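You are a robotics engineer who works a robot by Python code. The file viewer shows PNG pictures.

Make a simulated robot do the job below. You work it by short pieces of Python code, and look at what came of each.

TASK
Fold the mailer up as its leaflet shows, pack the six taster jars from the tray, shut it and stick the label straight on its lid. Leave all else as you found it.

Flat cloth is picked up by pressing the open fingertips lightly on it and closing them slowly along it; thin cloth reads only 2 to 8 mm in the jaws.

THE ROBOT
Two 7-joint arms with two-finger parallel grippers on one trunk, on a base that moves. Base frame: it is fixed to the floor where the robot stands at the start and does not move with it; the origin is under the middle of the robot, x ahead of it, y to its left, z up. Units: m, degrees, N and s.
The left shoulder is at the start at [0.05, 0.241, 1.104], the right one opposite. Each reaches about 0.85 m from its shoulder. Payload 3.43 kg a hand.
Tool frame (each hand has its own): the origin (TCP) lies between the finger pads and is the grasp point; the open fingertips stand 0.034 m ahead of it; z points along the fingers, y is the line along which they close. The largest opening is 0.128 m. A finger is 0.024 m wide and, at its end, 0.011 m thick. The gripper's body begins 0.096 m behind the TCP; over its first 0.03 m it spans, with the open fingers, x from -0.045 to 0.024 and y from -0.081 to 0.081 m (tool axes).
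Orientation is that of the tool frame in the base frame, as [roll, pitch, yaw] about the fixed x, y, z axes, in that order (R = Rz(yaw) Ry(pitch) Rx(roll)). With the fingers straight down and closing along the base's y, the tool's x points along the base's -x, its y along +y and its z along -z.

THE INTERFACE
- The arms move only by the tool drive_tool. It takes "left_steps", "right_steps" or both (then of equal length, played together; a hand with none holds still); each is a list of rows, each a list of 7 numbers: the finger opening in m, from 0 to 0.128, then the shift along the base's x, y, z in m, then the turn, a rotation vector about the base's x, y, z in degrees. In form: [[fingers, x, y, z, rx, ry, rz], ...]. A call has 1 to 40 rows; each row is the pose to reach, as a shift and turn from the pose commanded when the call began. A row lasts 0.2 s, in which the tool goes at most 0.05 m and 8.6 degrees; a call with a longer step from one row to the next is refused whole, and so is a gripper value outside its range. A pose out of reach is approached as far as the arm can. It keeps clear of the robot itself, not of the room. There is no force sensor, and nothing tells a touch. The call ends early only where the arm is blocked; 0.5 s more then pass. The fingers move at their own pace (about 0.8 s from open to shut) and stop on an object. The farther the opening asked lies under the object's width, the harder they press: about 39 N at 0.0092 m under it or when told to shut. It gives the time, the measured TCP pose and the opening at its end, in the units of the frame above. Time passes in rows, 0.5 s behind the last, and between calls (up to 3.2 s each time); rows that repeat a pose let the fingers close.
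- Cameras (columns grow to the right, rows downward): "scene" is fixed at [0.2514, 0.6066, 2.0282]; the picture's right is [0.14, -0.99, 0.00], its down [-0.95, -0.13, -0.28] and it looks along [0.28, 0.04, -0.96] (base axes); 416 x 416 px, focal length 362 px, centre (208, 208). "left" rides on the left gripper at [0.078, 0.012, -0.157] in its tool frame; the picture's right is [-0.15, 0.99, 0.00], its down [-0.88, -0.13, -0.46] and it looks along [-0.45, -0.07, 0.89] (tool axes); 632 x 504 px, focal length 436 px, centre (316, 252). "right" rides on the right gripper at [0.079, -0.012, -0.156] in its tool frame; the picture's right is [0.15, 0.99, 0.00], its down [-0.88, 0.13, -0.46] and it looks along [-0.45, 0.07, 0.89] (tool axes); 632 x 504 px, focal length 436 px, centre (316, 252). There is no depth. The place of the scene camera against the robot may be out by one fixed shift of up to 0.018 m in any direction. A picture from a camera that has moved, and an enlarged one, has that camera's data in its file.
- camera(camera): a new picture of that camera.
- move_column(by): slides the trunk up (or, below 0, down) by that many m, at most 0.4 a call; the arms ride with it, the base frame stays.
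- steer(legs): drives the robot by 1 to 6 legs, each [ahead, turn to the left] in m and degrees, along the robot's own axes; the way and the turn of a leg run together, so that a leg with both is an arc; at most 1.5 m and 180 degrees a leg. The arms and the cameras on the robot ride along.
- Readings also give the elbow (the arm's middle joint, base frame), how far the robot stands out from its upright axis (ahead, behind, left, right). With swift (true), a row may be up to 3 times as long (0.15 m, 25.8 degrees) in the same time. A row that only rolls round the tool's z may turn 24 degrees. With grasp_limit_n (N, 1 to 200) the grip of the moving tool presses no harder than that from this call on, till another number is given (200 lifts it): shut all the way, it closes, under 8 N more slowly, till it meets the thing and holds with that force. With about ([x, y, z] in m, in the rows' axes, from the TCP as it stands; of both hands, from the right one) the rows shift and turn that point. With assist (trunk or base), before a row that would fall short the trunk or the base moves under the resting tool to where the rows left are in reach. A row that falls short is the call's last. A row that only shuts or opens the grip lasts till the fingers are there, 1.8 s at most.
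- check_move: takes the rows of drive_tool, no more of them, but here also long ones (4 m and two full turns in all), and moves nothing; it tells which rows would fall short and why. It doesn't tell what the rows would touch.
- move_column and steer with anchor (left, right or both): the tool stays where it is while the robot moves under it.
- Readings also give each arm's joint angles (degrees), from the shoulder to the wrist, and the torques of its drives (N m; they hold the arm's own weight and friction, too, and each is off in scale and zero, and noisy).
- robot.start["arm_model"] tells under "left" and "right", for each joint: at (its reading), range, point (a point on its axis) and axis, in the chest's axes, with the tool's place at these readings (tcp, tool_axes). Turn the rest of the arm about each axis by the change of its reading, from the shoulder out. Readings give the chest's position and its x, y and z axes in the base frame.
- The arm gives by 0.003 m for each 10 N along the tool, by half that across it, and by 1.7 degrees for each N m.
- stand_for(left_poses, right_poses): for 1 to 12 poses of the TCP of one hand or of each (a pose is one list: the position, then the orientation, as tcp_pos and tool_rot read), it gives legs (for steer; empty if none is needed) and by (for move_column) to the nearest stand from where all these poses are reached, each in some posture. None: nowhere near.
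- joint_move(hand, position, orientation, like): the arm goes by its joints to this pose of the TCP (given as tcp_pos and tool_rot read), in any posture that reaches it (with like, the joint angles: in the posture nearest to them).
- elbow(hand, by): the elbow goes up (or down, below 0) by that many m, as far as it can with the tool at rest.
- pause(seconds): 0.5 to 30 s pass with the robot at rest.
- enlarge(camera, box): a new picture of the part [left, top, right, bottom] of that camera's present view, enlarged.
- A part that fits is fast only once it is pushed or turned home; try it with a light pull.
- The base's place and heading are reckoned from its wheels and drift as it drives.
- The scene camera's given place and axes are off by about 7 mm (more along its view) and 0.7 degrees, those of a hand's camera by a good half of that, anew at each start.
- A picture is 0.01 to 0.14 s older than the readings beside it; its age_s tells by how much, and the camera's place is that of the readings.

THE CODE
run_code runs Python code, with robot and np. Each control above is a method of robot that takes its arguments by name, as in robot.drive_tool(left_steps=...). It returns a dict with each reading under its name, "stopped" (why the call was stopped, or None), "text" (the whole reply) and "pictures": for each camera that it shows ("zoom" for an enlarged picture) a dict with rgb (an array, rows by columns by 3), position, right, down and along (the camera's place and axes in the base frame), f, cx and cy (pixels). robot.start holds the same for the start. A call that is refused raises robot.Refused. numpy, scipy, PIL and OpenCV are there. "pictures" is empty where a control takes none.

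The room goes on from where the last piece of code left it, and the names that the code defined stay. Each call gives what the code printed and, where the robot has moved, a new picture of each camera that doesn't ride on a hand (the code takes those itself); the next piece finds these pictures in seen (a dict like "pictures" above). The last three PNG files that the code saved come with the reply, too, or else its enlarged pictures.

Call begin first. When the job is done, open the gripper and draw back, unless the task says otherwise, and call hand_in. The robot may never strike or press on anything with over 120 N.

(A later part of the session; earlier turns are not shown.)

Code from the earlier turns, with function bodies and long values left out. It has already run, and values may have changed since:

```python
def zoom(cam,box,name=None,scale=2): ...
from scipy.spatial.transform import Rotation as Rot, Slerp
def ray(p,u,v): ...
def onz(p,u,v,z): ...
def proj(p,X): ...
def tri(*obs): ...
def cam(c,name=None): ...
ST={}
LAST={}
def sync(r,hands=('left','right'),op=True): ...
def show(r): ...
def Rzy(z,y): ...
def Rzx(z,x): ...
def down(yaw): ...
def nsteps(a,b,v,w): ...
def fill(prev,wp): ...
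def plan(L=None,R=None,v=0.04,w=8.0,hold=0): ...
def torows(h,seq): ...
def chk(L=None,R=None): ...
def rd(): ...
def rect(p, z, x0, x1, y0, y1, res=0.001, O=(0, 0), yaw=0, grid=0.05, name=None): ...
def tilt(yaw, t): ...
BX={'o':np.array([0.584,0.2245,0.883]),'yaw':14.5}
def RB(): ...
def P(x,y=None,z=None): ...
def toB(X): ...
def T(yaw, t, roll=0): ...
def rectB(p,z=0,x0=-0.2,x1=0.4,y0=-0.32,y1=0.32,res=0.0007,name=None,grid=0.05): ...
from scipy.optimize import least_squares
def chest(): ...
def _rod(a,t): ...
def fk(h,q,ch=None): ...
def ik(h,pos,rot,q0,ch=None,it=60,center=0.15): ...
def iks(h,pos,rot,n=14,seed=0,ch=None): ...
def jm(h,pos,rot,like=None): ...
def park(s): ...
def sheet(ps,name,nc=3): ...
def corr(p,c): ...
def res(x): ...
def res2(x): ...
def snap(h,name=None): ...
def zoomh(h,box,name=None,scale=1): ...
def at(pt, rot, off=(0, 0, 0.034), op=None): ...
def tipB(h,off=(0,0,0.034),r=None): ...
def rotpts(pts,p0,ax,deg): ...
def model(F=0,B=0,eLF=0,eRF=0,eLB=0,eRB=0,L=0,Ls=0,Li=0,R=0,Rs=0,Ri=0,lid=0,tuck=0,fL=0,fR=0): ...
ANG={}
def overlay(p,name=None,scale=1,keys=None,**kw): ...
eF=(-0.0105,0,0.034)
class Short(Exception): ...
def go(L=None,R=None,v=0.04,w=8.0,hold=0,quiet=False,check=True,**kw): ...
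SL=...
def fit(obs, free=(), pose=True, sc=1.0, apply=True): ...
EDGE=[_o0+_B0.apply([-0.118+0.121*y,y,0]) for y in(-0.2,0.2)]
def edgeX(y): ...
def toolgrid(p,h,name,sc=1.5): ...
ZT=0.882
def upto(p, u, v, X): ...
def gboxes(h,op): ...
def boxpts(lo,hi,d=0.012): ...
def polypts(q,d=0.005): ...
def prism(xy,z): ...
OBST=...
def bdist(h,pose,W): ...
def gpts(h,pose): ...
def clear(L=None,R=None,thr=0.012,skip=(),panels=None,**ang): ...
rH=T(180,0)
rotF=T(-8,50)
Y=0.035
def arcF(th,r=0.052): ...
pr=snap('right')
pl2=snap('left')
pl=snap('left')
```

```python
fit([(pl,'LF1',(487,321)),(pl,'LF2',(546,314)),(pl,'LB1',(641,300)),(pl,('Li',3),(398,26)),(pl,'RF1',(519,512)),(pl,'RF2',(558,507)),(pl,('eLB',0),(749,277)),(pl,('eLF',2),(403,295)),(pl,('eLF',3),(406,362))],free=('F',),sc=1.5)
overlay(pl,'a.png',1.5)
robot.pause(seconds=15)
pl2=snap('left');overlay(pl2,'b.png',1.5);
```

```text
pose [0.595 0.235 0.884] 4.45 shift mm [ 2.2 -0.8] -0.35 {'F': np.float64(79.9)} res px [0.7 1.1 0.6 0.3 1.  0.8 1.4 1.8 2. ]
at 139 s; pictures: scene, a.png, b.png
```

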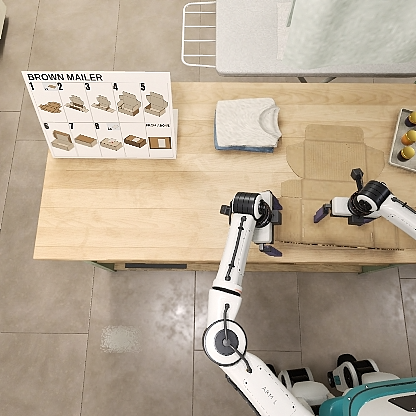

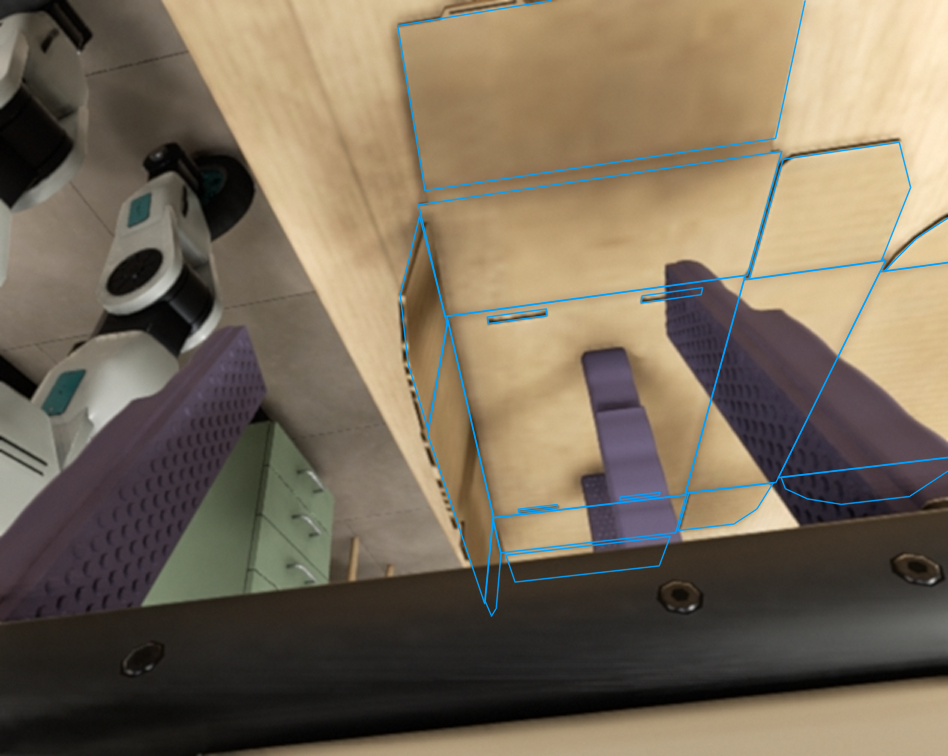

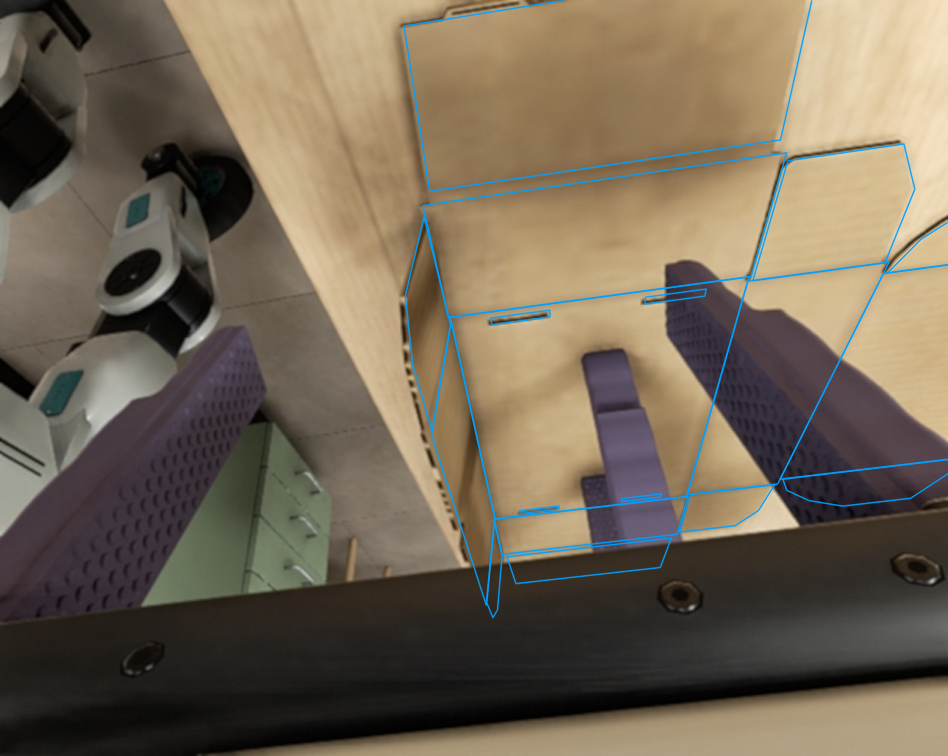

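```python
rotF=T(-8,54)
print(clear(L=at(arcF(134),rotF,eF,0),R=ST['right'],F=134))
go(L=[at((-0.09,0.2,0.11),T(-60,25),eF,0),at((-0.125,0.08,0.10),T(-20,35),eF),at((-0.12,Y,0.055),rotF,eF),at(arcF(70),rotF,eF)],quiet=True)
go(L=[at(arcF(t),rotF,eF) for t in (80,90,100,110,120,128,134)],v=0.008,hold=3)
print(tipB('left',eF),arcF(134))
go(L=[at(arcF(t),rotF,eF) for t in (120,105,90,75)],v=0.012,quiet=True)
go(L=[at((-0.12,0.04,0.06),rotF,eF),at((-0.125,0.08,0.11),T(-20,35),eF),at((-0.09,0.2,0.11),T(-60,25),eF)],quiet=True)
go(L=[(P(-0.06,0.22,0.12),T(-90,25),0.128)],quiet=True)
pl=snap('left');overlay(pl,'a.png',1.5,F=90);
```

```text
['l.f+-F -1', 'l.f--F 0', 'r.f+-base -4', 'r.f--base -3', 'r.f+-table -6', 'r.f--table -6']
left [0.517, 0.2684, 0.9374] [180.0, 54.0, 176.2] op 0.0001 err mm [-1.7 -0.5  2.4] deg [-0.   0.  -0.2] q [79.0, 34.4, -108.0, 117.4, 12.5, -63.0, 91.6]
right [0.5993, 0.2372, 0.917] [-180.0, -0.4, 4.5] op 0.1274 err mm [1.6 1.  7. ] deg [ 0.  -0.4 -0.3] q [83.6, -8.9, -94.6, 30.7, 89.8, -82.6, -129.3]
[-0.0418  0.0345  0.0419] (np.float64(-0.04003578413714809), 0.035, np.float64(0.03948964472898685))
at 151 s; pictures: scene, a.png
```

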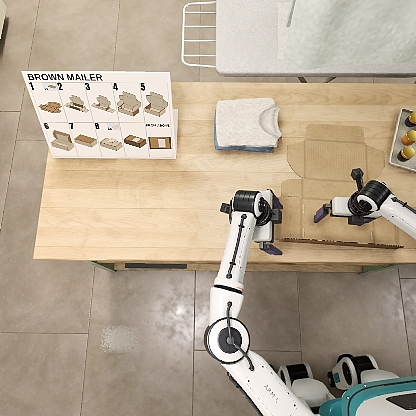

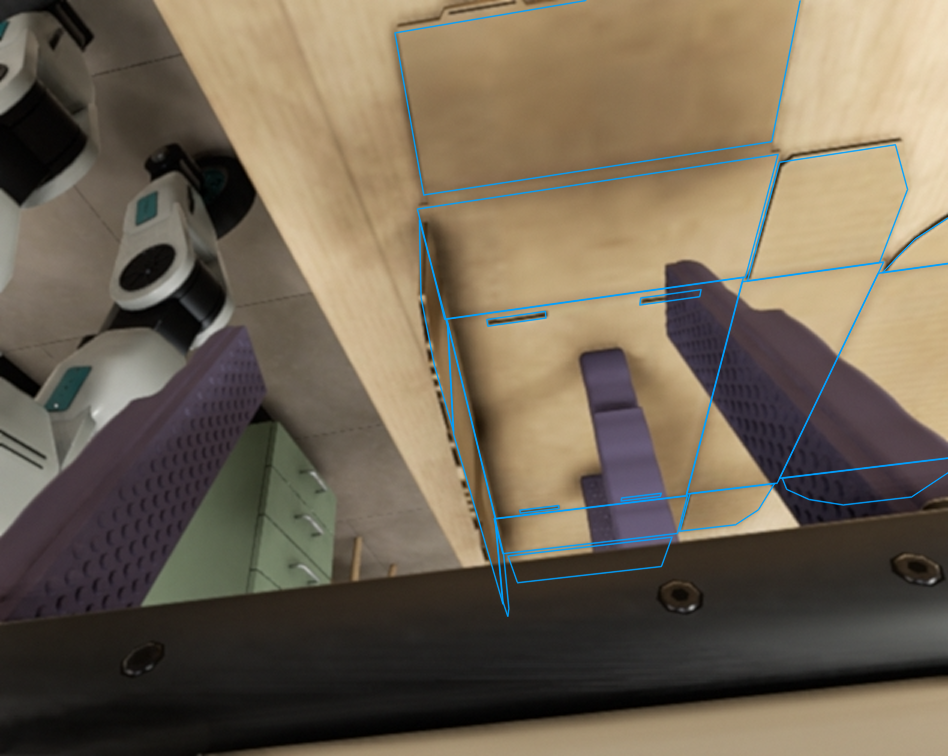

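```python
fit([(pl,'LF1',(488,322)),(pl,'LF2',(547,315)),(pl,'LB1',(641,301)),(pl,('Li',3),(398,26)),(pl,'RF1',(521,512)),(pl,'RF2',(559,507)),(pl,('eLB',0),(749,278)),(pl,('eLF',2),(423,297)),(pl,('eLF',3),(430,362))],free=('F',),sc=1.5)
ANG['eLF']=0;ANG['eRF']=0
rP=T(90,38); gP=(-0.0748,-0.045,0.046)
print(clear(R=(P(gP),rP,0.03)))
go(R=[at((0.005,0,0.03),rH)],v=0.015,quiet=True)
go(R=[at((0.005,0,0.10),rH),(P(-0.04,-0.04,0.14),T(120,15),0.03),(P(-0.0748,-0.07,0.125),rP,0.03)],quiet=True)
pr=snap('right');overlay(pr,'a.png',1.5);
```

```text
pose [0.5952 0.2361 0.884 ] 4.22 shift mm [0.3 1.1] -0.23 {'F': np.float64(88.6)} res px [0.8 1.4 0.9 1.4 1.1 0.5 1.1 2.4 1.9]
[]
at 156 s; pictures: scene, a.png
```

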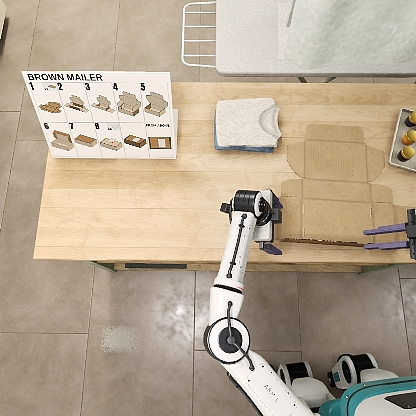

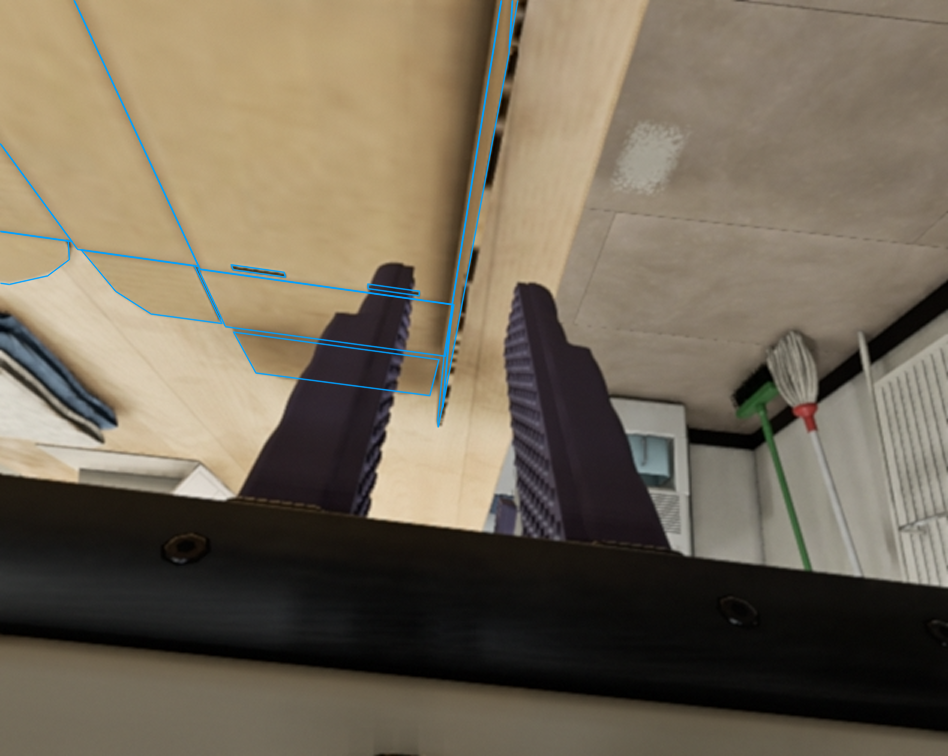

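```python
gP=np.array([-0.0756,-0.045,0.046])
go(R=[(P(gP),rP,0.03)],v=0.02,quiet=True)
go(R=[(None,None,0.0)],hold=3)
BX0=dict(o=BX['o'].copy(),yaw=BX['yaw'])
def rotabout(pose,pt,ax,deg):  # box-frame point & axis
    R=Rot.from_rotvec(RB().apply(ax)*np.radians(deg));c=P(pt)
    return (c+R.apply(pose[0]-c),R*pose[1],pose[2])
G0=tuple(ST['right'])
def shift(pose,d): return (pose[0]+RB().apply(d),pose[1],pose[2])
go(R=[shift(rotabout(G0,(-0.074,0,0),(0,-1,0),8),(0,0,0.06))],v=0.012,w=2,hold=2)
go(L=[(P(0.0,0.30,0.13),T(-75,42),0.128)],quiet=True)
pl=snap('left');overlay(pl,'a.png',1.5);snap('right','b.png');
```

```text
left [0.5193, 0.4484, 1.0049] [-179.7, 25.1, 94.6] op 0.1279 err mm [ 1.2 -1.3  0.9] deg [-0.1  0.3  0. ] q [95.4, 38.2, -100.7, 60.3, 122.4, -81.8, -82.1]
right [0.5235, 0.1857, 0.9292] [179.9, 38.2, -85.7] op 0.0026 err mm [ 0.4  0.  -0.8] deg [0.2 0.1 0.1] q [72.1, 36.4, -84.0, 93.6, 92.5, -51.4, -28.4]
left [0.5193, 0.4484, 1.0049] [-179.7, 25.1, 94.6] op 0.1279 err mm [ 1.2 -1.3  0.9] deg [-0.1  0.3  0. ] q [95.5, 38.2, -100.7, 60.3, 122.4, -81.9, -82.0]
right [0.5186, 0.1858, 0.9902] [-169.8, 37.6, -79.6] op 0.0026 err mm [1.8 0.6 0.9] deg [ 0.  -0.1 -0.1] q [79.4, 39.8, -84.3, 104.3, 85.7, -52.2, -18.9]
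Traceback (most recent call last):
  File "code37", line 12, in <module>
    go(L=[(P(0.0,0.30,0.13),T(-75,42),0.128)],quiet=True)
    ~~^^^^^^^^^^^^^^^^^^^^^^^^^^^^^^^^^^^^^^^^^^^^^^^^^^^
  File "code23", line 8, in go
    if 'every row is in reach' not in c['text']: raise Short(c['text'])
                                                 ^^^^^^^^^^^^^^^^^^^^^^
Short: left hand would fall short: row 1 (row 1: the arm is stretched; short by 0.017 m and 4.0 degrees; no clear posture reaches the last pose from here; it does with the base 0.1 m ahead and 0.0 to the left; it does with the tool turned by [4.0, -11.0, 10.0] degrees about the base axes; with assist the robot looks for a place from which the rows are in reach)
at 160 s; pictures: scene
```

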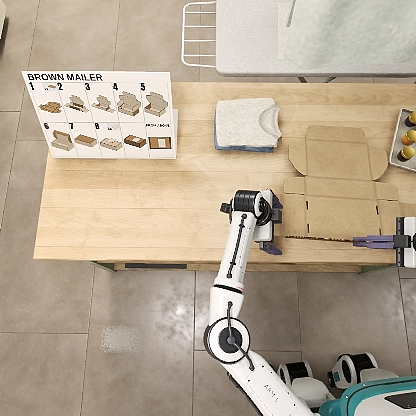

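```python
go(L=[(P(-0.02,0.26,0.16),T(-65,35),0.128)],quiet=True)
pl=snap('left');overlay(pl,'a.png',1.5);zoom('scene',[246,115,416,285],'c.png');
```

```text
at 161 s; pictures: scene, a.png, c.png
```

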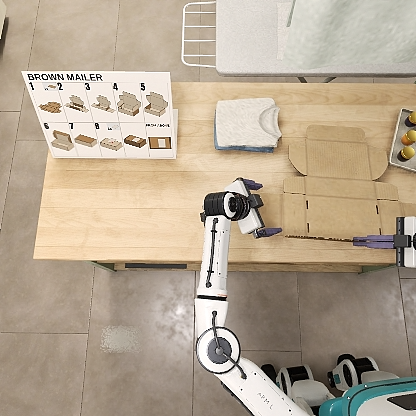

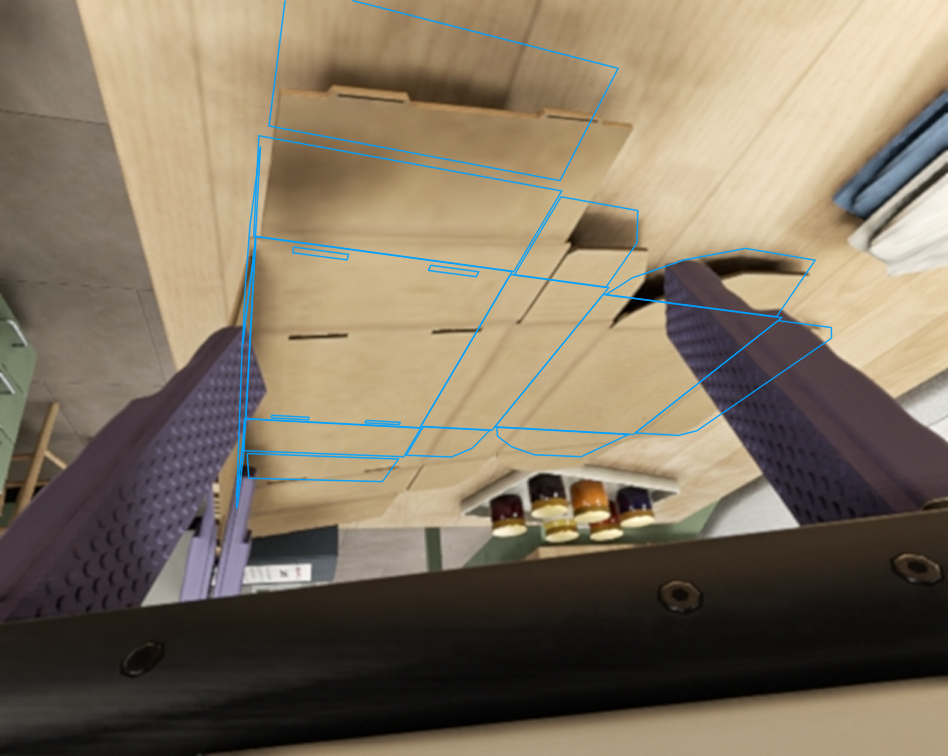

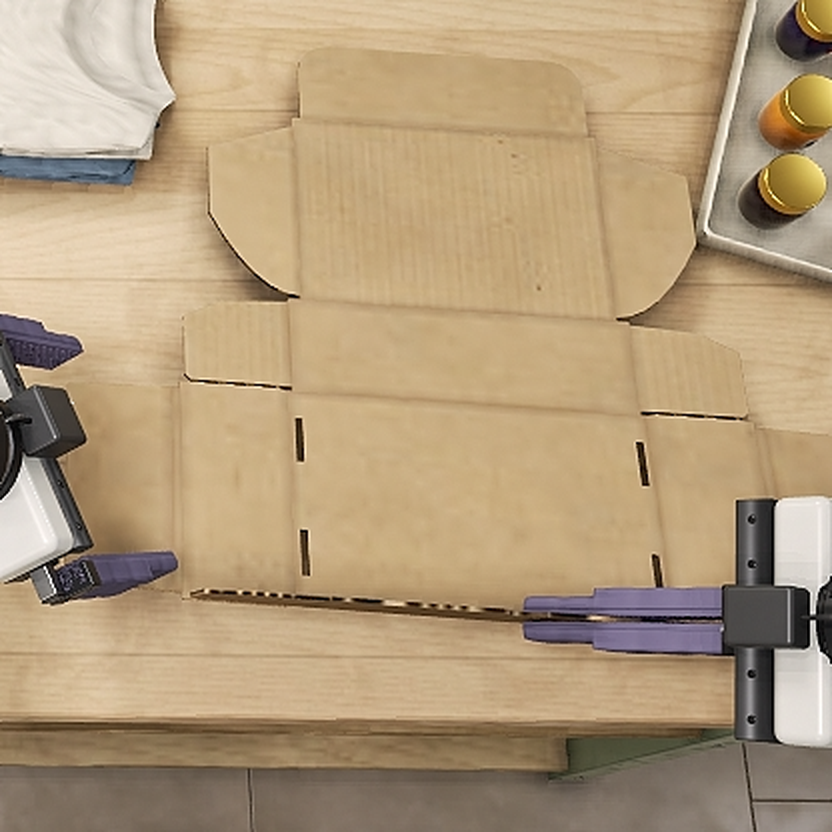

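```python
def RB(): return Rot.from_euler('xyz',[BX.get('roll',0),BX.get('pitch',0),BX['yaw']],degrees=True)
def fit6(obs,free=(),sc=1.0,prior=None):
    o0=BX['o'].copy();a0=np.array([BX.get('roll',0),BX.get('pitch',0),BX['yaw']])
    def f(x):
        BX['o']=o0+x[:3];BX['roll'],BX['pitch'],BX['yaw']=a0+x[3:6]*100
        M=model(**{**ANG,**{k:x[6+i]*100 for i,k in enumerate(free)}});out=[]
        for p,k,uv in obs:
            X=np.r_[SL[k],0] if isinstance(k,str) else (M[k[0]][k[1]] if isinstance(k[0],str) else np.array(k))
            out+=list(proj(p,P(X))-np.array(uv)/sc)
        ex=[] if prior is None else list((P(prior[0])-prior[1])/0.0015)
        return np.r_[out,ex,x[:6]*3]
    s=least_squares(f,np.r_[np.zeros(6),[ANG.get(k,0)/100+1e-3 for k in free]],x_scale=0.001)
    r=f(s.x)[:2*len(obs)]; a={k:round(float(s.x[6+i]*100),1) for i,k in enumerate(free)};ANG.update(a)
    print(BX,a,'res px',np.hypot(r[::2],r[1::2]).round(1))
hingeF_tool=G0[1].inv().apply(P(-0.074,0,0)-G0[0])
def hingeF():
    r=LAST['r'];return np.array(r['right_tcp_pos'])+Rot.from_euler('xyz',r['right_tool_rot'],degrees=True).apply(hingeF_tool)
fit6([(pl,'LF1',(289,338)),(pl,'LF2',(347,335)),(pl,'LB1',(432,332)),(pl,'LB2',(482,329)),(pl,('Li',3),(280,93)),(pl,('Li',2),(632,125)),(pl,'RF2',(303,479)),(pl,'RB1',(365,471)),(pl,('eLB',0),(519,323)),(pl,('eLB',2),(647,250)),(pl,('fL',4),(809,274)),(pl,('eRB',0),(418,470))],free=('L','B','lid'),sc=1.5,prior=((-0.074,0,0),hingeF()))
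overlay(pl,'a.png',1.5);
```

```text
{'o': array([0.594 , 0.2352, 0.9329]), 'yaw': np.float64(3.7669707901725653), 'roll': np.float64(-0.5469460543995034), 'pitch': np.float64(9.628287634997688)} {'L': -0.3, 'B': 0.8, 'lid': 0.8} res px [0.4 0.2 0.5 1.  1.9 1.3 1.  1.5 1.1 2.4 2.3 3.5]
at 161 s; pictures: a.png
```

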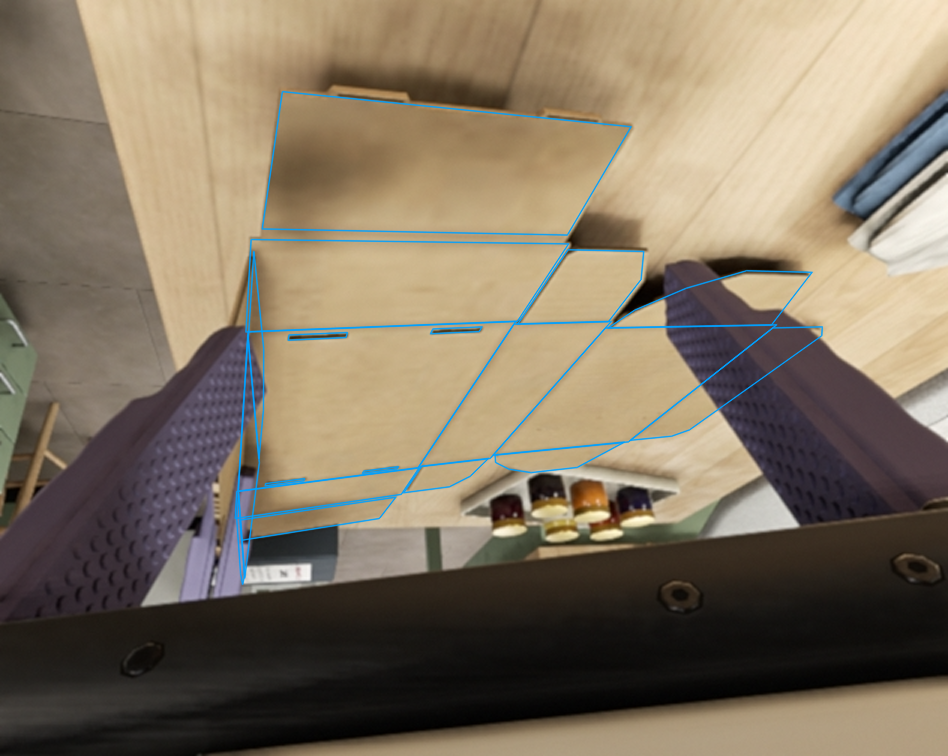

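```python
def setframe(hB,yaw,pitch):  # frame by the back crease's middle
    BX['yaw']=yaw;BX['pitch']=pitch;BX['roll']=0;BX['o']=np.array(hB)-RB().apply([0.074,0,0])
def gripR(F):   # right pose with the front wall at angle F, in the present frame
    R0=Rot.from_euler('z',BX0['yaw'],degrees=True)
    pos=R0.inv().apply(G0[0]-BX0['o']);rot=R0.inv()*G0[1]
    return rotabout((P(pos),RB()*rot,0.0),(-0.074,0,0),(0,1,0),F-90)
def gripL(B,al=15,op=0.0,out=0.0,r=0.034,y=0.168):
    z=np.array([np.sin(np.radians(al)),-np.cos(np.radians(al)),0])
    rot=RB()*Rzx(z,[-1,0,0])
    return rotabout((P(np.array([0.074+r,y,-0.0009])-z*out),rot,op),(0.074,0,-0.0009),(0,-1,0),B)
BXair=dict(BX)
qL=rd()['left_joint angles'];qR=LAST['r']['right_joint angles'];ch0=chest()
for dz in(0,-0.1):
  for hx,hy,yaw in((0.58,0.24,15),(0.55,0.22,15),(0.56,0.22,25),(0.53,0.2,25)):
    for al in (0,-15):
      ch=(ch0[0]+[0,0,dz],ch0[1]);o=[];ql=[85,40,-90,60,150,-90,-10];qr=qR
      for B,pit,F in((0,23,85),(60,0,80),(133,0,65)):
        setframe((hx,hy,0.884+0.108),yaw,pit)
        g=gripL(B,al);ql,e,er,mg,el=ik('left',g[0],g[1],ql,ch);o.append((round(e*1000),round(mg),int(ql[3]),int(ql[6])))
        g=gripR(F);qr,e,er,mg,el=ik('right',g[0],g[1],qr,ch);o.append((round(e*1000),round(mg)))
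      print(dz,hx,hy,yaw,al,o)
BX.update(BXair)
```

```text
0 0.58 0.24 15 0 [(23, 0, 2, 0), (0, 33), (0, 13, 21, -70), (0, 24), (0, 17, 48, -132), (0, 12)]
0 0.58 0.24 15 -15 [(68, 0, 2, 1), (0, 33), (6, 0, 2, -78), (0, 24), (740, 0, 2, -172), (0, 12)]
0 0.55 0.22 15 0 [(0, 16, 27, 9), (0, 35), (0, 20, 48, -59), (0, 16), (0, 21, 63, -127), (0, 4)]
0 0.55 0.22 15 -15 [(36, 0, 2, 0), (0, 35), (0, 17, 43, -61), (0, 16), (0, 36, 82, -116), (0, 4)]
0 0.56 0.22 25 0 [(0, 33, 59, 21), (0, 26), (0, 31, 71, -50), (0, 25), (0, 31, 82, -119), (0, 13)]
0 0.56 0.22 25 -15 [(0, 8, 19, 4), (0, 26), (0, 28, 68, -47), (0, 25), (0, 45, 98, -107), (0, 13)]
0 0.53 0.2 25 0 [(0, 38, 72, 24), (0, 29), (0, 34, 82, -47), (0, 17), (0, 32, 92, -117), (0, 6)]
0 0.53 0.2 25 -15 [(0, 17, 46, 14), (0, 29), (0, 31, 80, -43), (0, 17), (0, 37, 107, -105), (0, 6)]
-0.1 0.58 0.24 15 0 [(0, 15, 26, 19), (0, 25), (0, 18, 44, -50), (0, 27), (0, 20, 61, -116), (0, 14)]
-0.1 0.58 0.24 15 -15 [(33, 0, 2, 10), (0, 25), (0, 11, 29, -56), (0, 27), (0, 34, 79, -106), (0, 14)]
-0.1 0.55 0.22 15 0 [(0, 23, 50, 28), (0, 27), (0, 22, 61, -43), (0, 19), (0, 24, 74, -111), (0, 6)]
-0.1 0.55 0.22 15 -15 [(6, 0, 3, 9), (0, 27), (0, 17, 52, -46), (0, 19), (0, 36, 90, -102), (0, 6)]
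-0.1 0.56 0.22 25 0 [(0, 38, 74, 36), (0, 19), (0, 33, 81, -34), (0, 28), (0, 33, 92, -103), (0, 15)]
-0.1 0.56 0.22 25 -15 [(0, 18, 49, 26), (0, 19), (0, 27, 75, -33), (0, 28), (0, 38, 106, -91), (0, 15)]
-0.1 0.53 0.2 25 0 [(0, 39, 84, 39), (0, 21), (0, 35, 92, -30), (0, 20), (0, 35, 102, -100), (0, 8)]
-0.1 0.53 0.2 25 -15 [(0, 23, 64, 31), (0, 21), (0, 30, 86, -28), (0, 20), (0, 29, 114, -87), (0, 8)]
at 162 s; pictures: scene
```

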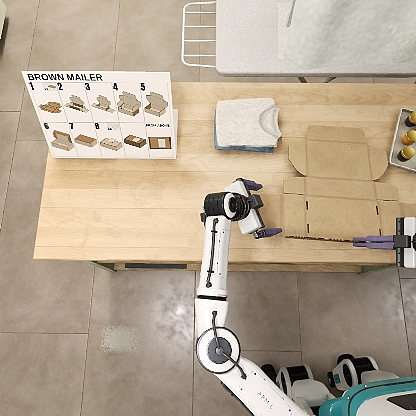

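```python
go(L=[(np.array([0.42,0.62,1.12]),Rot.from_euler('z',25,degrees=True)*tilt(-90,50),0.05)])
wp=[]
for hx,hy,yaw,pit,F in((0.635,0.235,4,12,75),(0.60,0.23,5,16,77),(0.58,0.225,15,21,78),(0.56,0.22,25,26,78)):
    setframe((hx,hy,0.884+0.277*np.sin(np.radians(pit))),yaw,pit);wp.append(gripR(F))
    print(clear(L=ST['left'],R=wp[-1],F=F,skip=('F',)))
go(R=wp,v=0.015,w=3,hold=2)
ANG.update(F=78,B=1,lid=1,L=0)
print(clear(L=gripL(0,0,0.05,0.12)),clear(L=gripL(0,0,0.05,0.0)))
chk(L=[gripL(0,0,0.05,0.13),gripL(0,0,0.05,0)])
pl=snap('left');overlay(pl,'a.png',1.5);
```

```text
left [0.4209, 0.6203, 1.1201] [179.7, 49.7, 114.9] op 0.0499 err mm [0.9 0.3 0.1] deg [ 0.4 -0.   0.1] q [94.6, 63.6, -87.5, 50.5, 137.6, -96.6, -87.4]
right [0.5163, 0.1844, 0.9901] [-169.9, 37.7, -79.5] op 0.0026 err mm [-0.5 -0.8  0.8] deg [0.1 0.  0.1] q [78.5, 39.8, -84.9, 104.1, 84.7, -51.3, -18.9]
[]
[]
[]
[]
left [0.4205, 0.6205, 1.1198] [-180.0, 50.3, 115.1] op 0.0499 err mm [ 0.5  0.5 -0.2] deg [-0.3 -0.1  0.1] q [94.8, 63.6, -88.9, 50.2, 138.8, -96.4, -88.1]
right [0.4668, 0.1266, 1.1152] [162.8, 36.6, -75.6] op 0.0026 err mm [-0.3 -0.4 -0.1] deg [-0.  -0.3 -0.1] q [86.3, 37.9, -72.3, 89.9, 122.7, -86.8, -39.6]
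[] []
every row is in reach
at 167 s; pictures: scene, a.png
```

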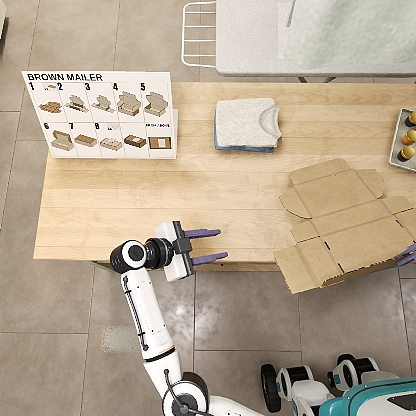

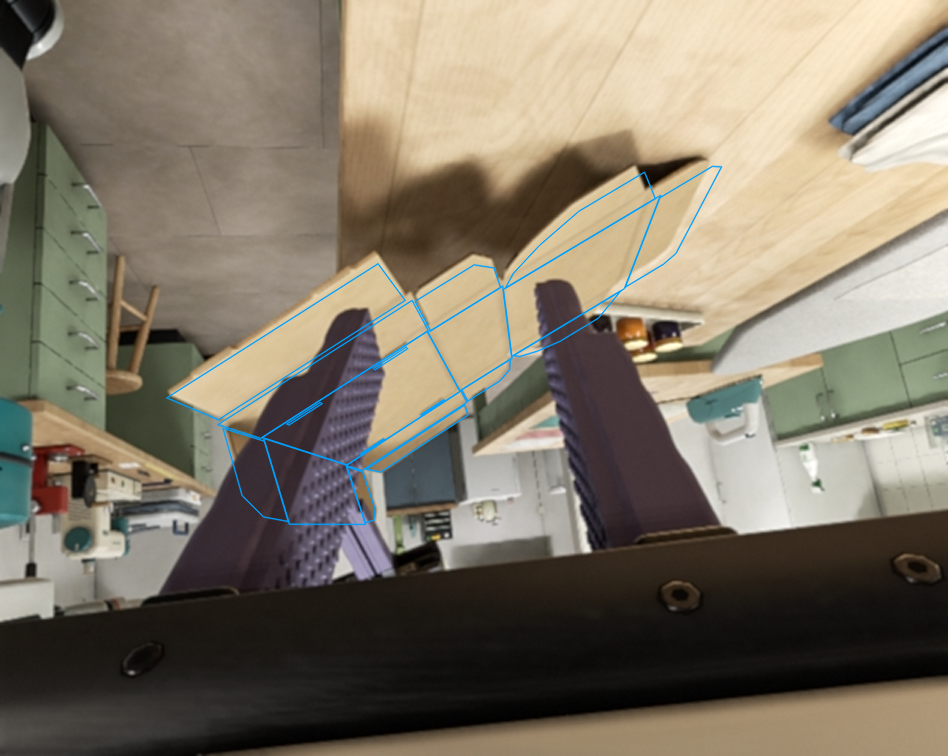

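```python
fit6([(pl,('Li',3),(167,394)),(pl,('Li',2),(376,253)),(pl,('eLB',2),(475,255)),(pl,('eLB',3),(491,259)),(pl,('fL',4),(636,167)),(pl,('L',2),(412,294)),(pl,('eLB',0),(430,326))],free=('B','lid'),sc=1.5,prior=((-0.074,0,0),hingeF()))
g=gripL(0,0,0.05,0.12)
go(L=[(g[0]+[0,0,0.04],g[1],0.05),g],v=0.03)
pl=snap('left');overlay(pl,'a.png',1.5);
```

```text
{'o': array([0.4993, 0.1912, 1.0366]), 'yaw': np.float64(24.324985083228583), 'roll': np.float64(-0.8436849100729312), 'pitch': np.float64(27.52774354186897)} {'B': 0.5, 'lid': 2.6} res px [1.8 1.2 2.9 0.9 2.4 0.9 0.7]
left [0.466, 0.4911, 0.9808] [-88.9, -27.5, -156.0] op 0.0499 err mm [ 0.3 -1.  -1.4] deg [-0.2 -0.1 -0.2] q [39.9, 43.4, -34.9, 45.6, 145.9, -91.7, 14.2]
right [0.4668, 0.1267, 1.115] [162.6, 36.7, -75.8] op 0.0026 err mm [-0.3 -0.3 -0.3] deg [ 0.  -0.1 -0.2] q [86.7, 37.8, -72.5, 89.7, 123.1, -86.9, -39.5]
at 171 s; pictures: scene, a.png
```

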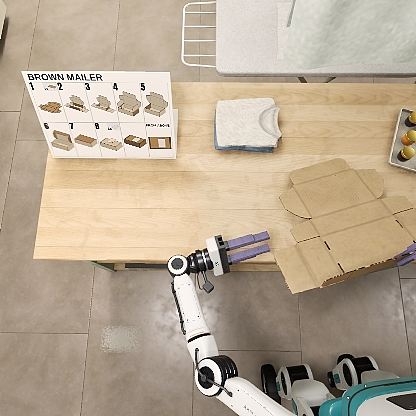

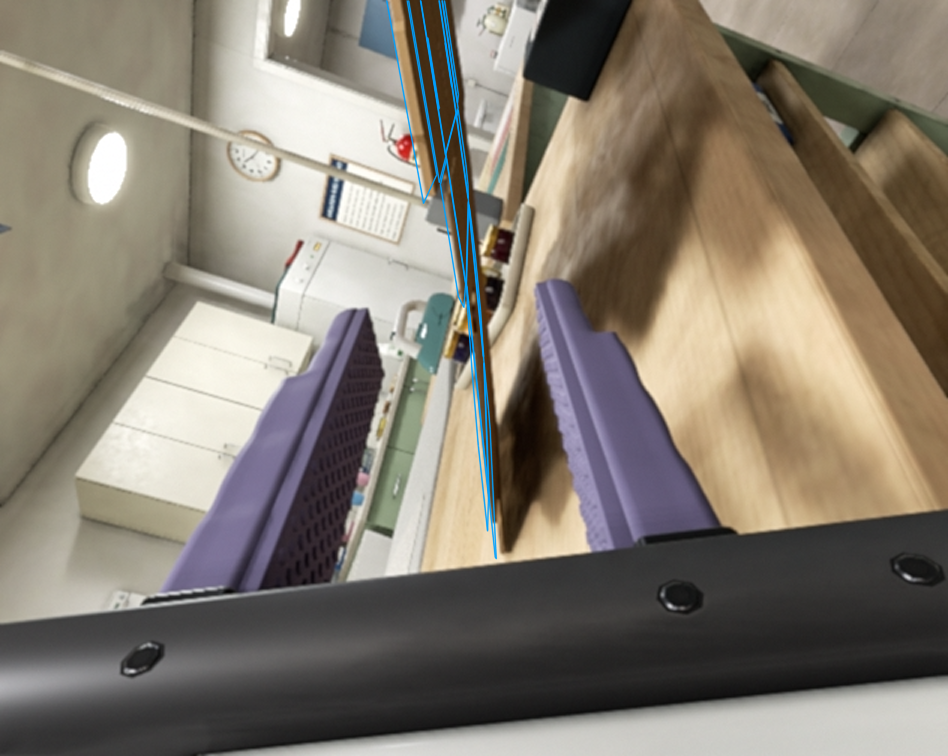

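```python
go(L=[gripL(0.5,0,0.04,0.0)],v=0.02,quiet=True)
go(L=[(None,None,0.0)],hold=3)
pl=snap('left');overlay(pl,'a.png',1.5);
BXair=dict(BX);hB=P(0.074,0,0);yawA=BX['yaw'];rollA=BX['roll']
def setair(pit):
    BX['yaw']=yawA;BX['pitch']=pit;BX['roll']=rollA;BX['o']=hB-RB().apply([0.074,0,0])
print('right now vs model',toB(ST['right'][0])-toB(gripR(76.5)[0]),(ST['right'][1]*gripR(76.5)[1].inv()).as_rotvec(degrees=True))
for pit,B,F in((27.5,20,80),(18,40,85),(8,65,85),(0,90,85),(0,110,80),(0,120,72),(0,133,72),(0,133,62)):
    setair(pit);print(pit,B,F,clear(L=gripL(B,0),R=gripR(F),F=F,B=B,lid=0,skip=('F','eLB')))
BX.update(BXair)
```

```text
left [0.5167, 0.3823, 0.9832] [-89.3, -26.7, -155.3] op 0.0018 err mm [ 0.7 -0.8 -0.8] deg [ 0.2 -0.2  0.3] q [37.0, 36.6, -35.3, 61.0, 140.6, -73.9, 19.3]
right [0.4667, 0.1267, 1.115] [162.5, 36.7, -75.8] op 0.0026 err mm [-0.4 -0.3 -0.3] deg [ 0.  -0.  -0.1] q [86.7, 37.9, -72.5, 89.7, 123.1, -86.9, -39.5]
right now vs model [ 0.0005 -0.0009 -0.001 ] [0.6916 0.287  0.2853]
27.5 20 80 []
18 40 85 []
8 65 85 []
0 90 85 ['l.body-Li 12']
0 110 80 ['l.body-Li 7']
0 120 72 ['l.F--L 9', 'l.F--Li 9', 'l.body-Li 8']
0 133 72 ['l.f--L 8', 'l.F--L 2', 'l.F--Li 2', 'l.body-Li 8', 'r.body-lid -14', 'r.body-tuck -5', 'r.wrist-tuck 9', 'r.body-fR -23']
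0 133 62 ['l.f--L 8', 'l.F--L 2', 'l.F--Li 2', 'l.body-Li 8', 'r.body-lid -4', 'r.body-tuck -6', 'r.body-fR -3']
at 174 s; pictures: scene, a.png
```

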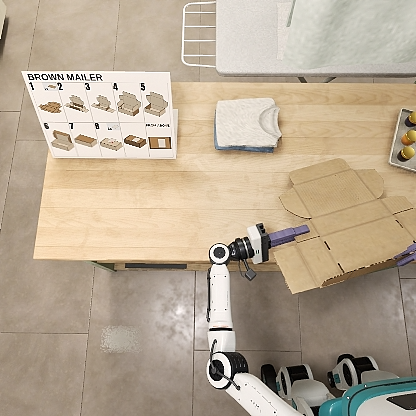

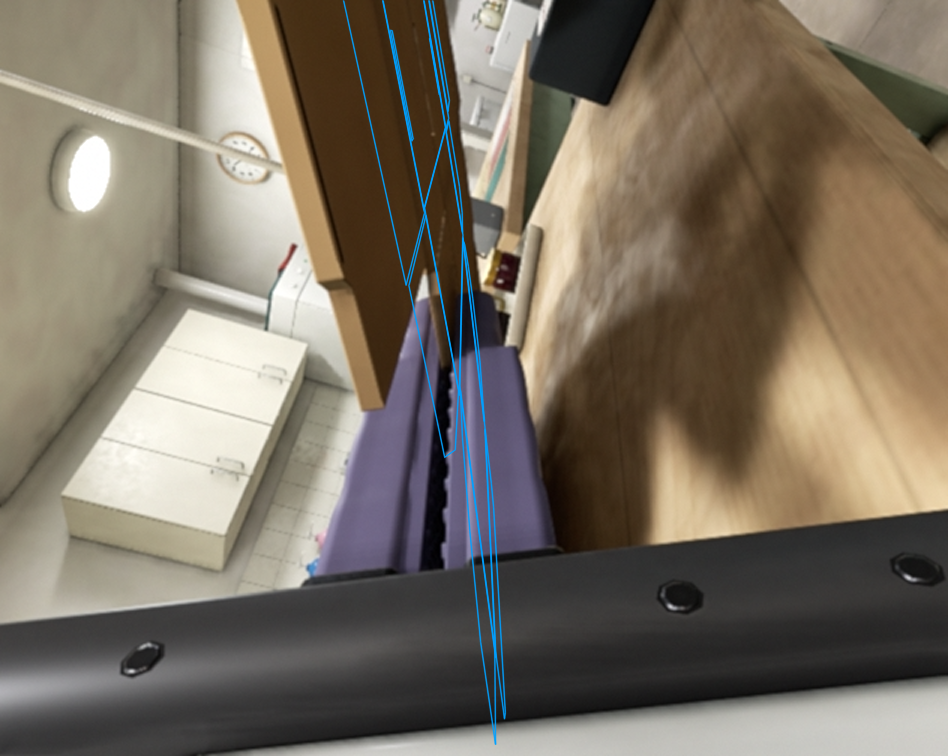

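```python
WL=[];WR=[]
def airpath(keys,n=3):
    WL=[];WR=[]
    for a,b in zip(keys[:-1],keys[1:]):
        for t in np.arange(1,n+1)/n:
            pit,B,F=np.array(a)*(1-t)+np.array(b)*t;setair(pit);WL.append(gripL(B,0));WR.append(gripR(F))
    ANG.update(B=B,F=F,lid=0)
    return WL,WR
WL,WR=airpath([(27.5,0.5,76.5),(27.5,20,80),(18,40,85),(8,65,85),(0,90,85),(0,110,80)])
go(L=WL,R=WR,v=0.012,w=4,hold=1)
overlay(snap('left'),'a.png');overlay(snap('right'),'b.png');
```

```text
left [0.4799, 0.3642, 1.0298] [87.4, 70.4, 21.4] op 0.0018 err mm [ 0.8 -2.7 -1.2] deg [-0.2  0.4 -0.5] q [24.5, 31.6, -11.0, 79.8, 122.5, -77.6, -99.5]
right [0.4341, 0.1138, 1.0477] [-167.5, 36.3, -58.2] op 0.0026 err mm [ 0.4  0.9 -0.4] deg [-0.1 -0.1 -0.2] q [78.3, 53.3, -74.6, 119.6, 101.1, -63.1, -39.6]
at 182 s; pictures: scene, a.png, b.png
```

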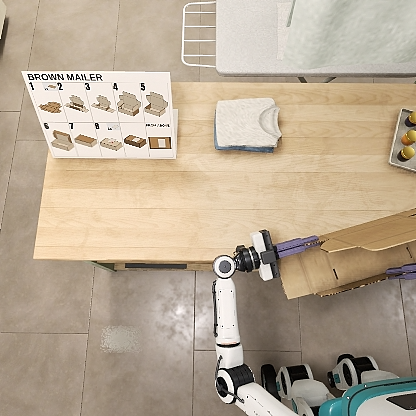

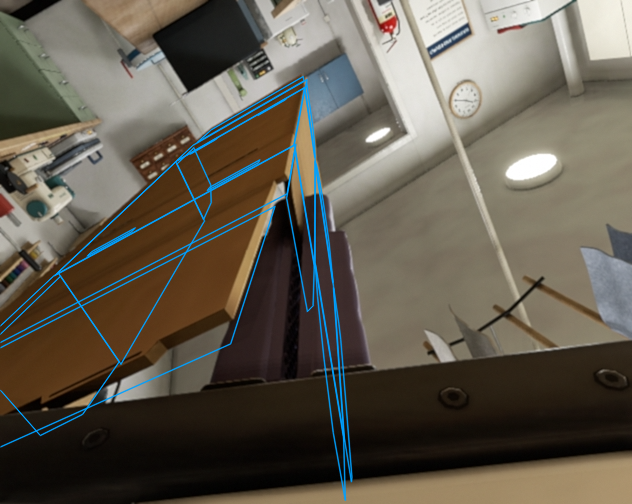

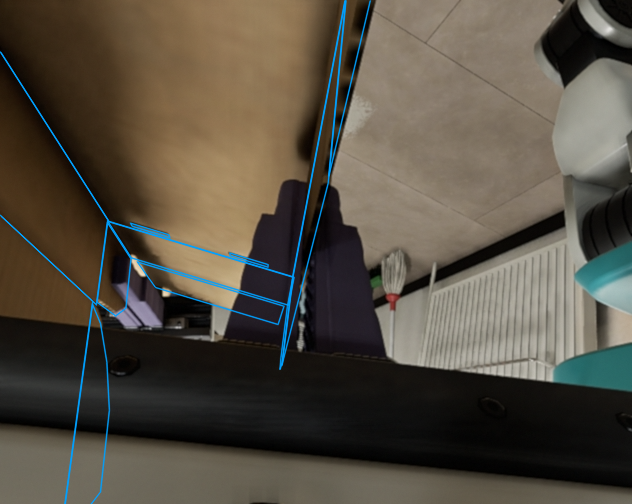

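```python
WL,WR=airpath([(0,110,80),(0,120,74),(0,132,71)])
go(L=WL,R=WR,v=0.01,w=3,hold=3)
overlay(snap('right'),'a.png');zoom('scene',[266,190,416,340],'c.png')
WL,WR=airpath([(0,132,71),(0,115,78),(0,90,82)])
go(L=WL,R=WR,v=0.012,w=5,hold=1,quiet=True)
go(L=[(None,None,0.03)],hold=3,quiet=True)
overlay(snap('right'),'b.png');
```

```text
left [0.4701, 0.3603, 1.0226] [88.3, 48.6, 22.7] op 0.0018 err mm [ 1.1 -2.  -1.7] deg [-0.5  0.4 -0.4] q [21.3, 29.8, -7.9, 81.9, 120.2, -78.6, -121.1]
right [0.4285, 0.1105, 1.044] [-156.8, 34.2, -51.5] op 0.0026 err mm [ 1.1  0.4 -2.1] deg [-0.5 -0.3  0.1] q [76.2, 57.4, -74.9, 127.2, 91.5, -56.9, -38.5]
at 189 s; pictures: scene, a.png, c.png, b.png
```

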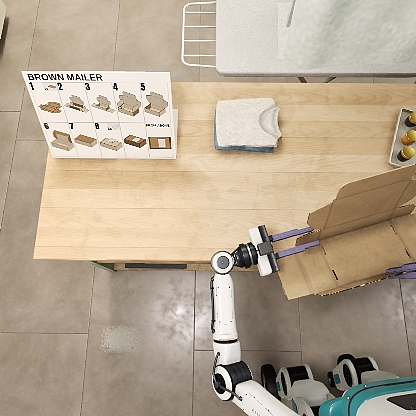

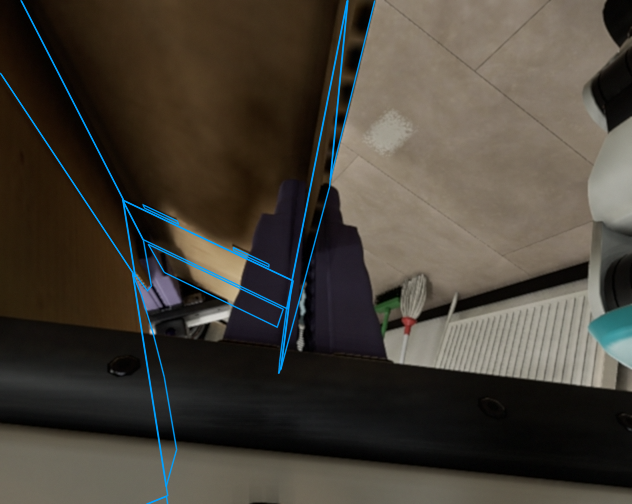

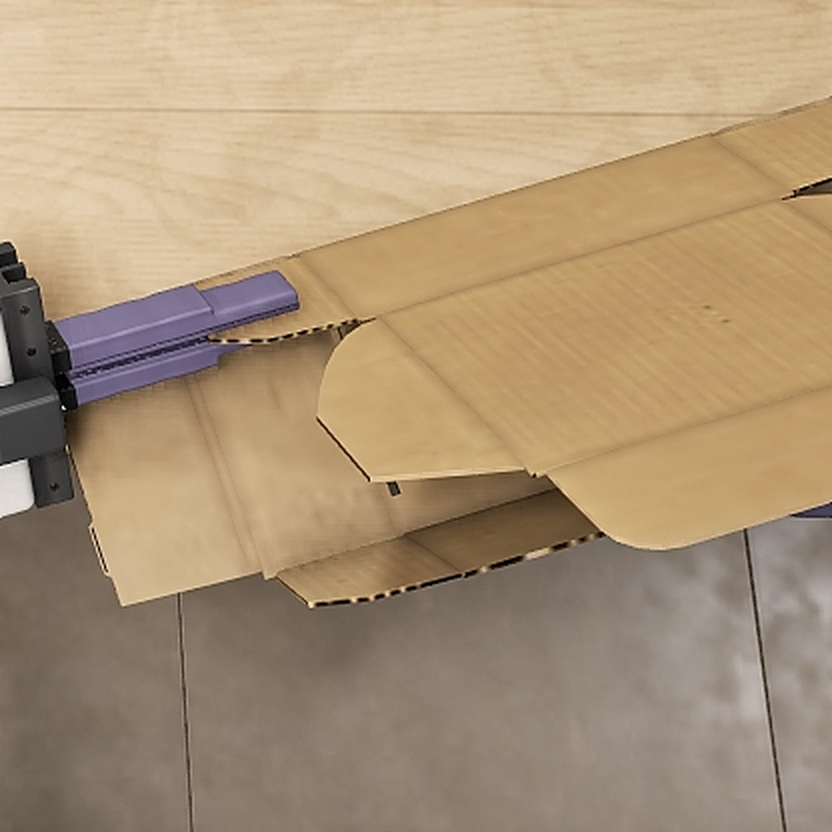

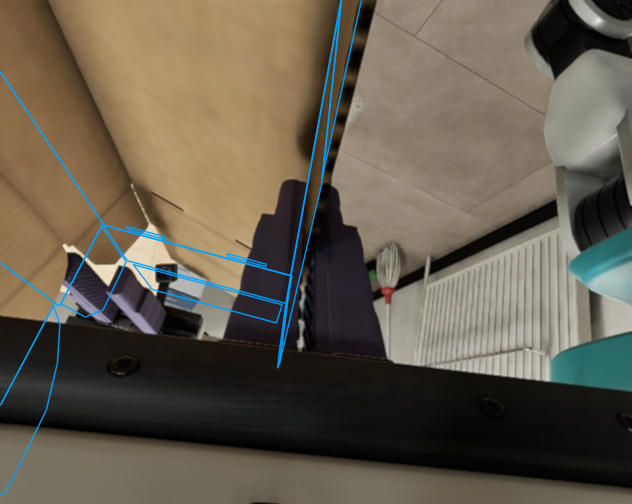

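```python
g=gripL(90,0,0.04,0.13)
go(L=[g],v=0.025,quiet=True)
go(L=[(np.array([0.42,0.62,1.10]),Rot.from_euler('z',25,degrees=True)*tilt(-90,55),0.10)],quiet=True)
pr=snap('right');pl=snap('left');overlay(pr,'a.png',1.5);overlay(pl,'b.png',1.5);
```

```text
at 193 s; pictures: scene, a.png, b.png
```

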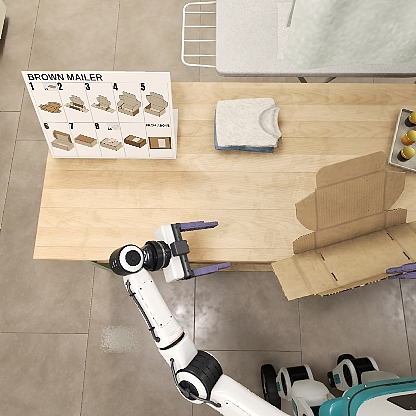

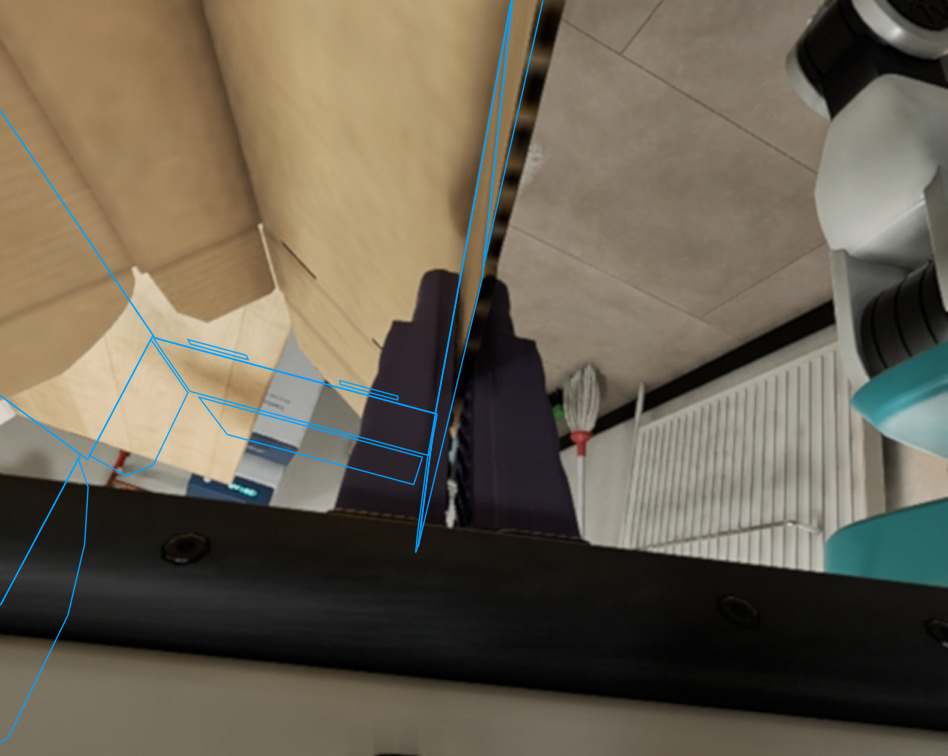

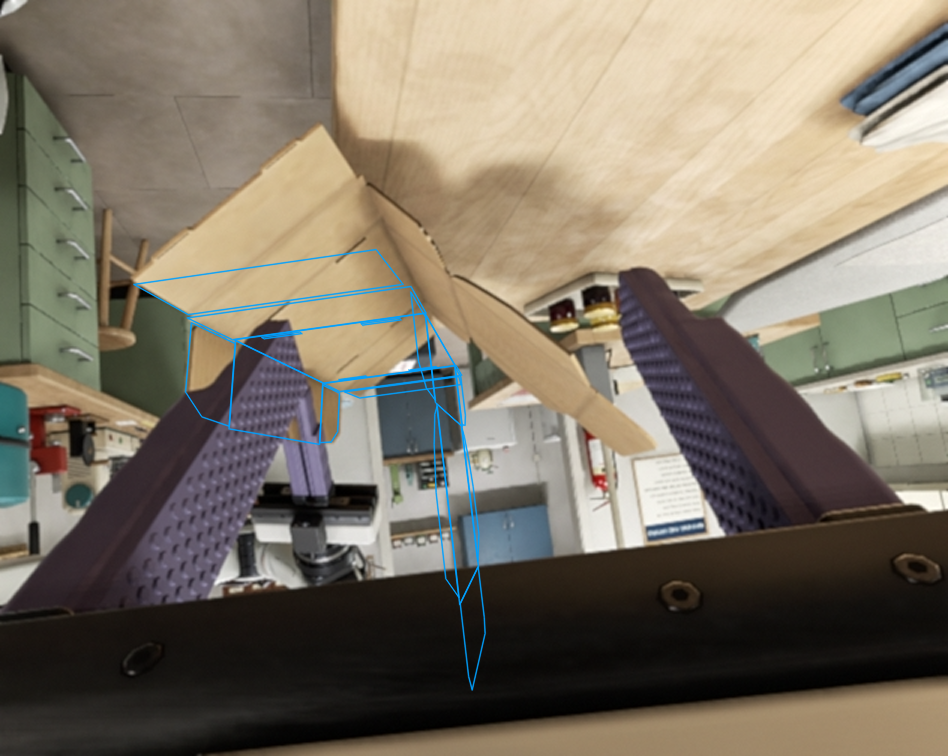

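```python
def settab(x,y,yaw):
    BX.clear();BX.update(o=np.array([x,y,0.884]),yaw=yaw,pitch=0,roll=0)
settab(0.57,0.28,12)
wp=[shift(gripR(84),(0.02,0,0.11)),shift(gripR(86),(0.02,0,0.075)),shift(gripR(86),(0.009,0,0.05)),shift(gripR(87),(0.002,0,0.025)),shift(gripR(88),(0,0,0.001))]
print(clear(L=ST['left'],R=wp[0],skip=('F',),B=85),clear(L=ST['left'],R=wp[-1],skip=('F',),B=85,F=88))
go(R=wp,v=0.015,w=3,hold=1)
go(R=[(None,None,0.03)],hold=3,quiet=True)
ANG.update(F=85,B=85,lid=0)
pr=snap('right');pl=snap('left');overlay(pr,'a.png',1.5);overlay(pl,'b.png',1.5);
```

```text
[] []
left [0.4222, 0.6202, 1.0982] [-179.9, 55.0, 114.8] op 0.1002 err mm [ 2.2  0.2 -1.8] deg [-0.   0.1 -0.3] q [62.8, 53.1, -23.3, 47.3, 104.8, -110.8, -82.1]
right [0.5044, 0.2212, 0.9299] [-177.0, 38.1, -76.0] op 0.0026 err mm [ 0.6  1.3 -1. ] deg [ 0.2 -0.3  0.2] q [70.1, 30.5, -82.5, 90.5, 91.5, -53.2, -34.8]
at 199 s; pictures: scene, a.png, b.png
```

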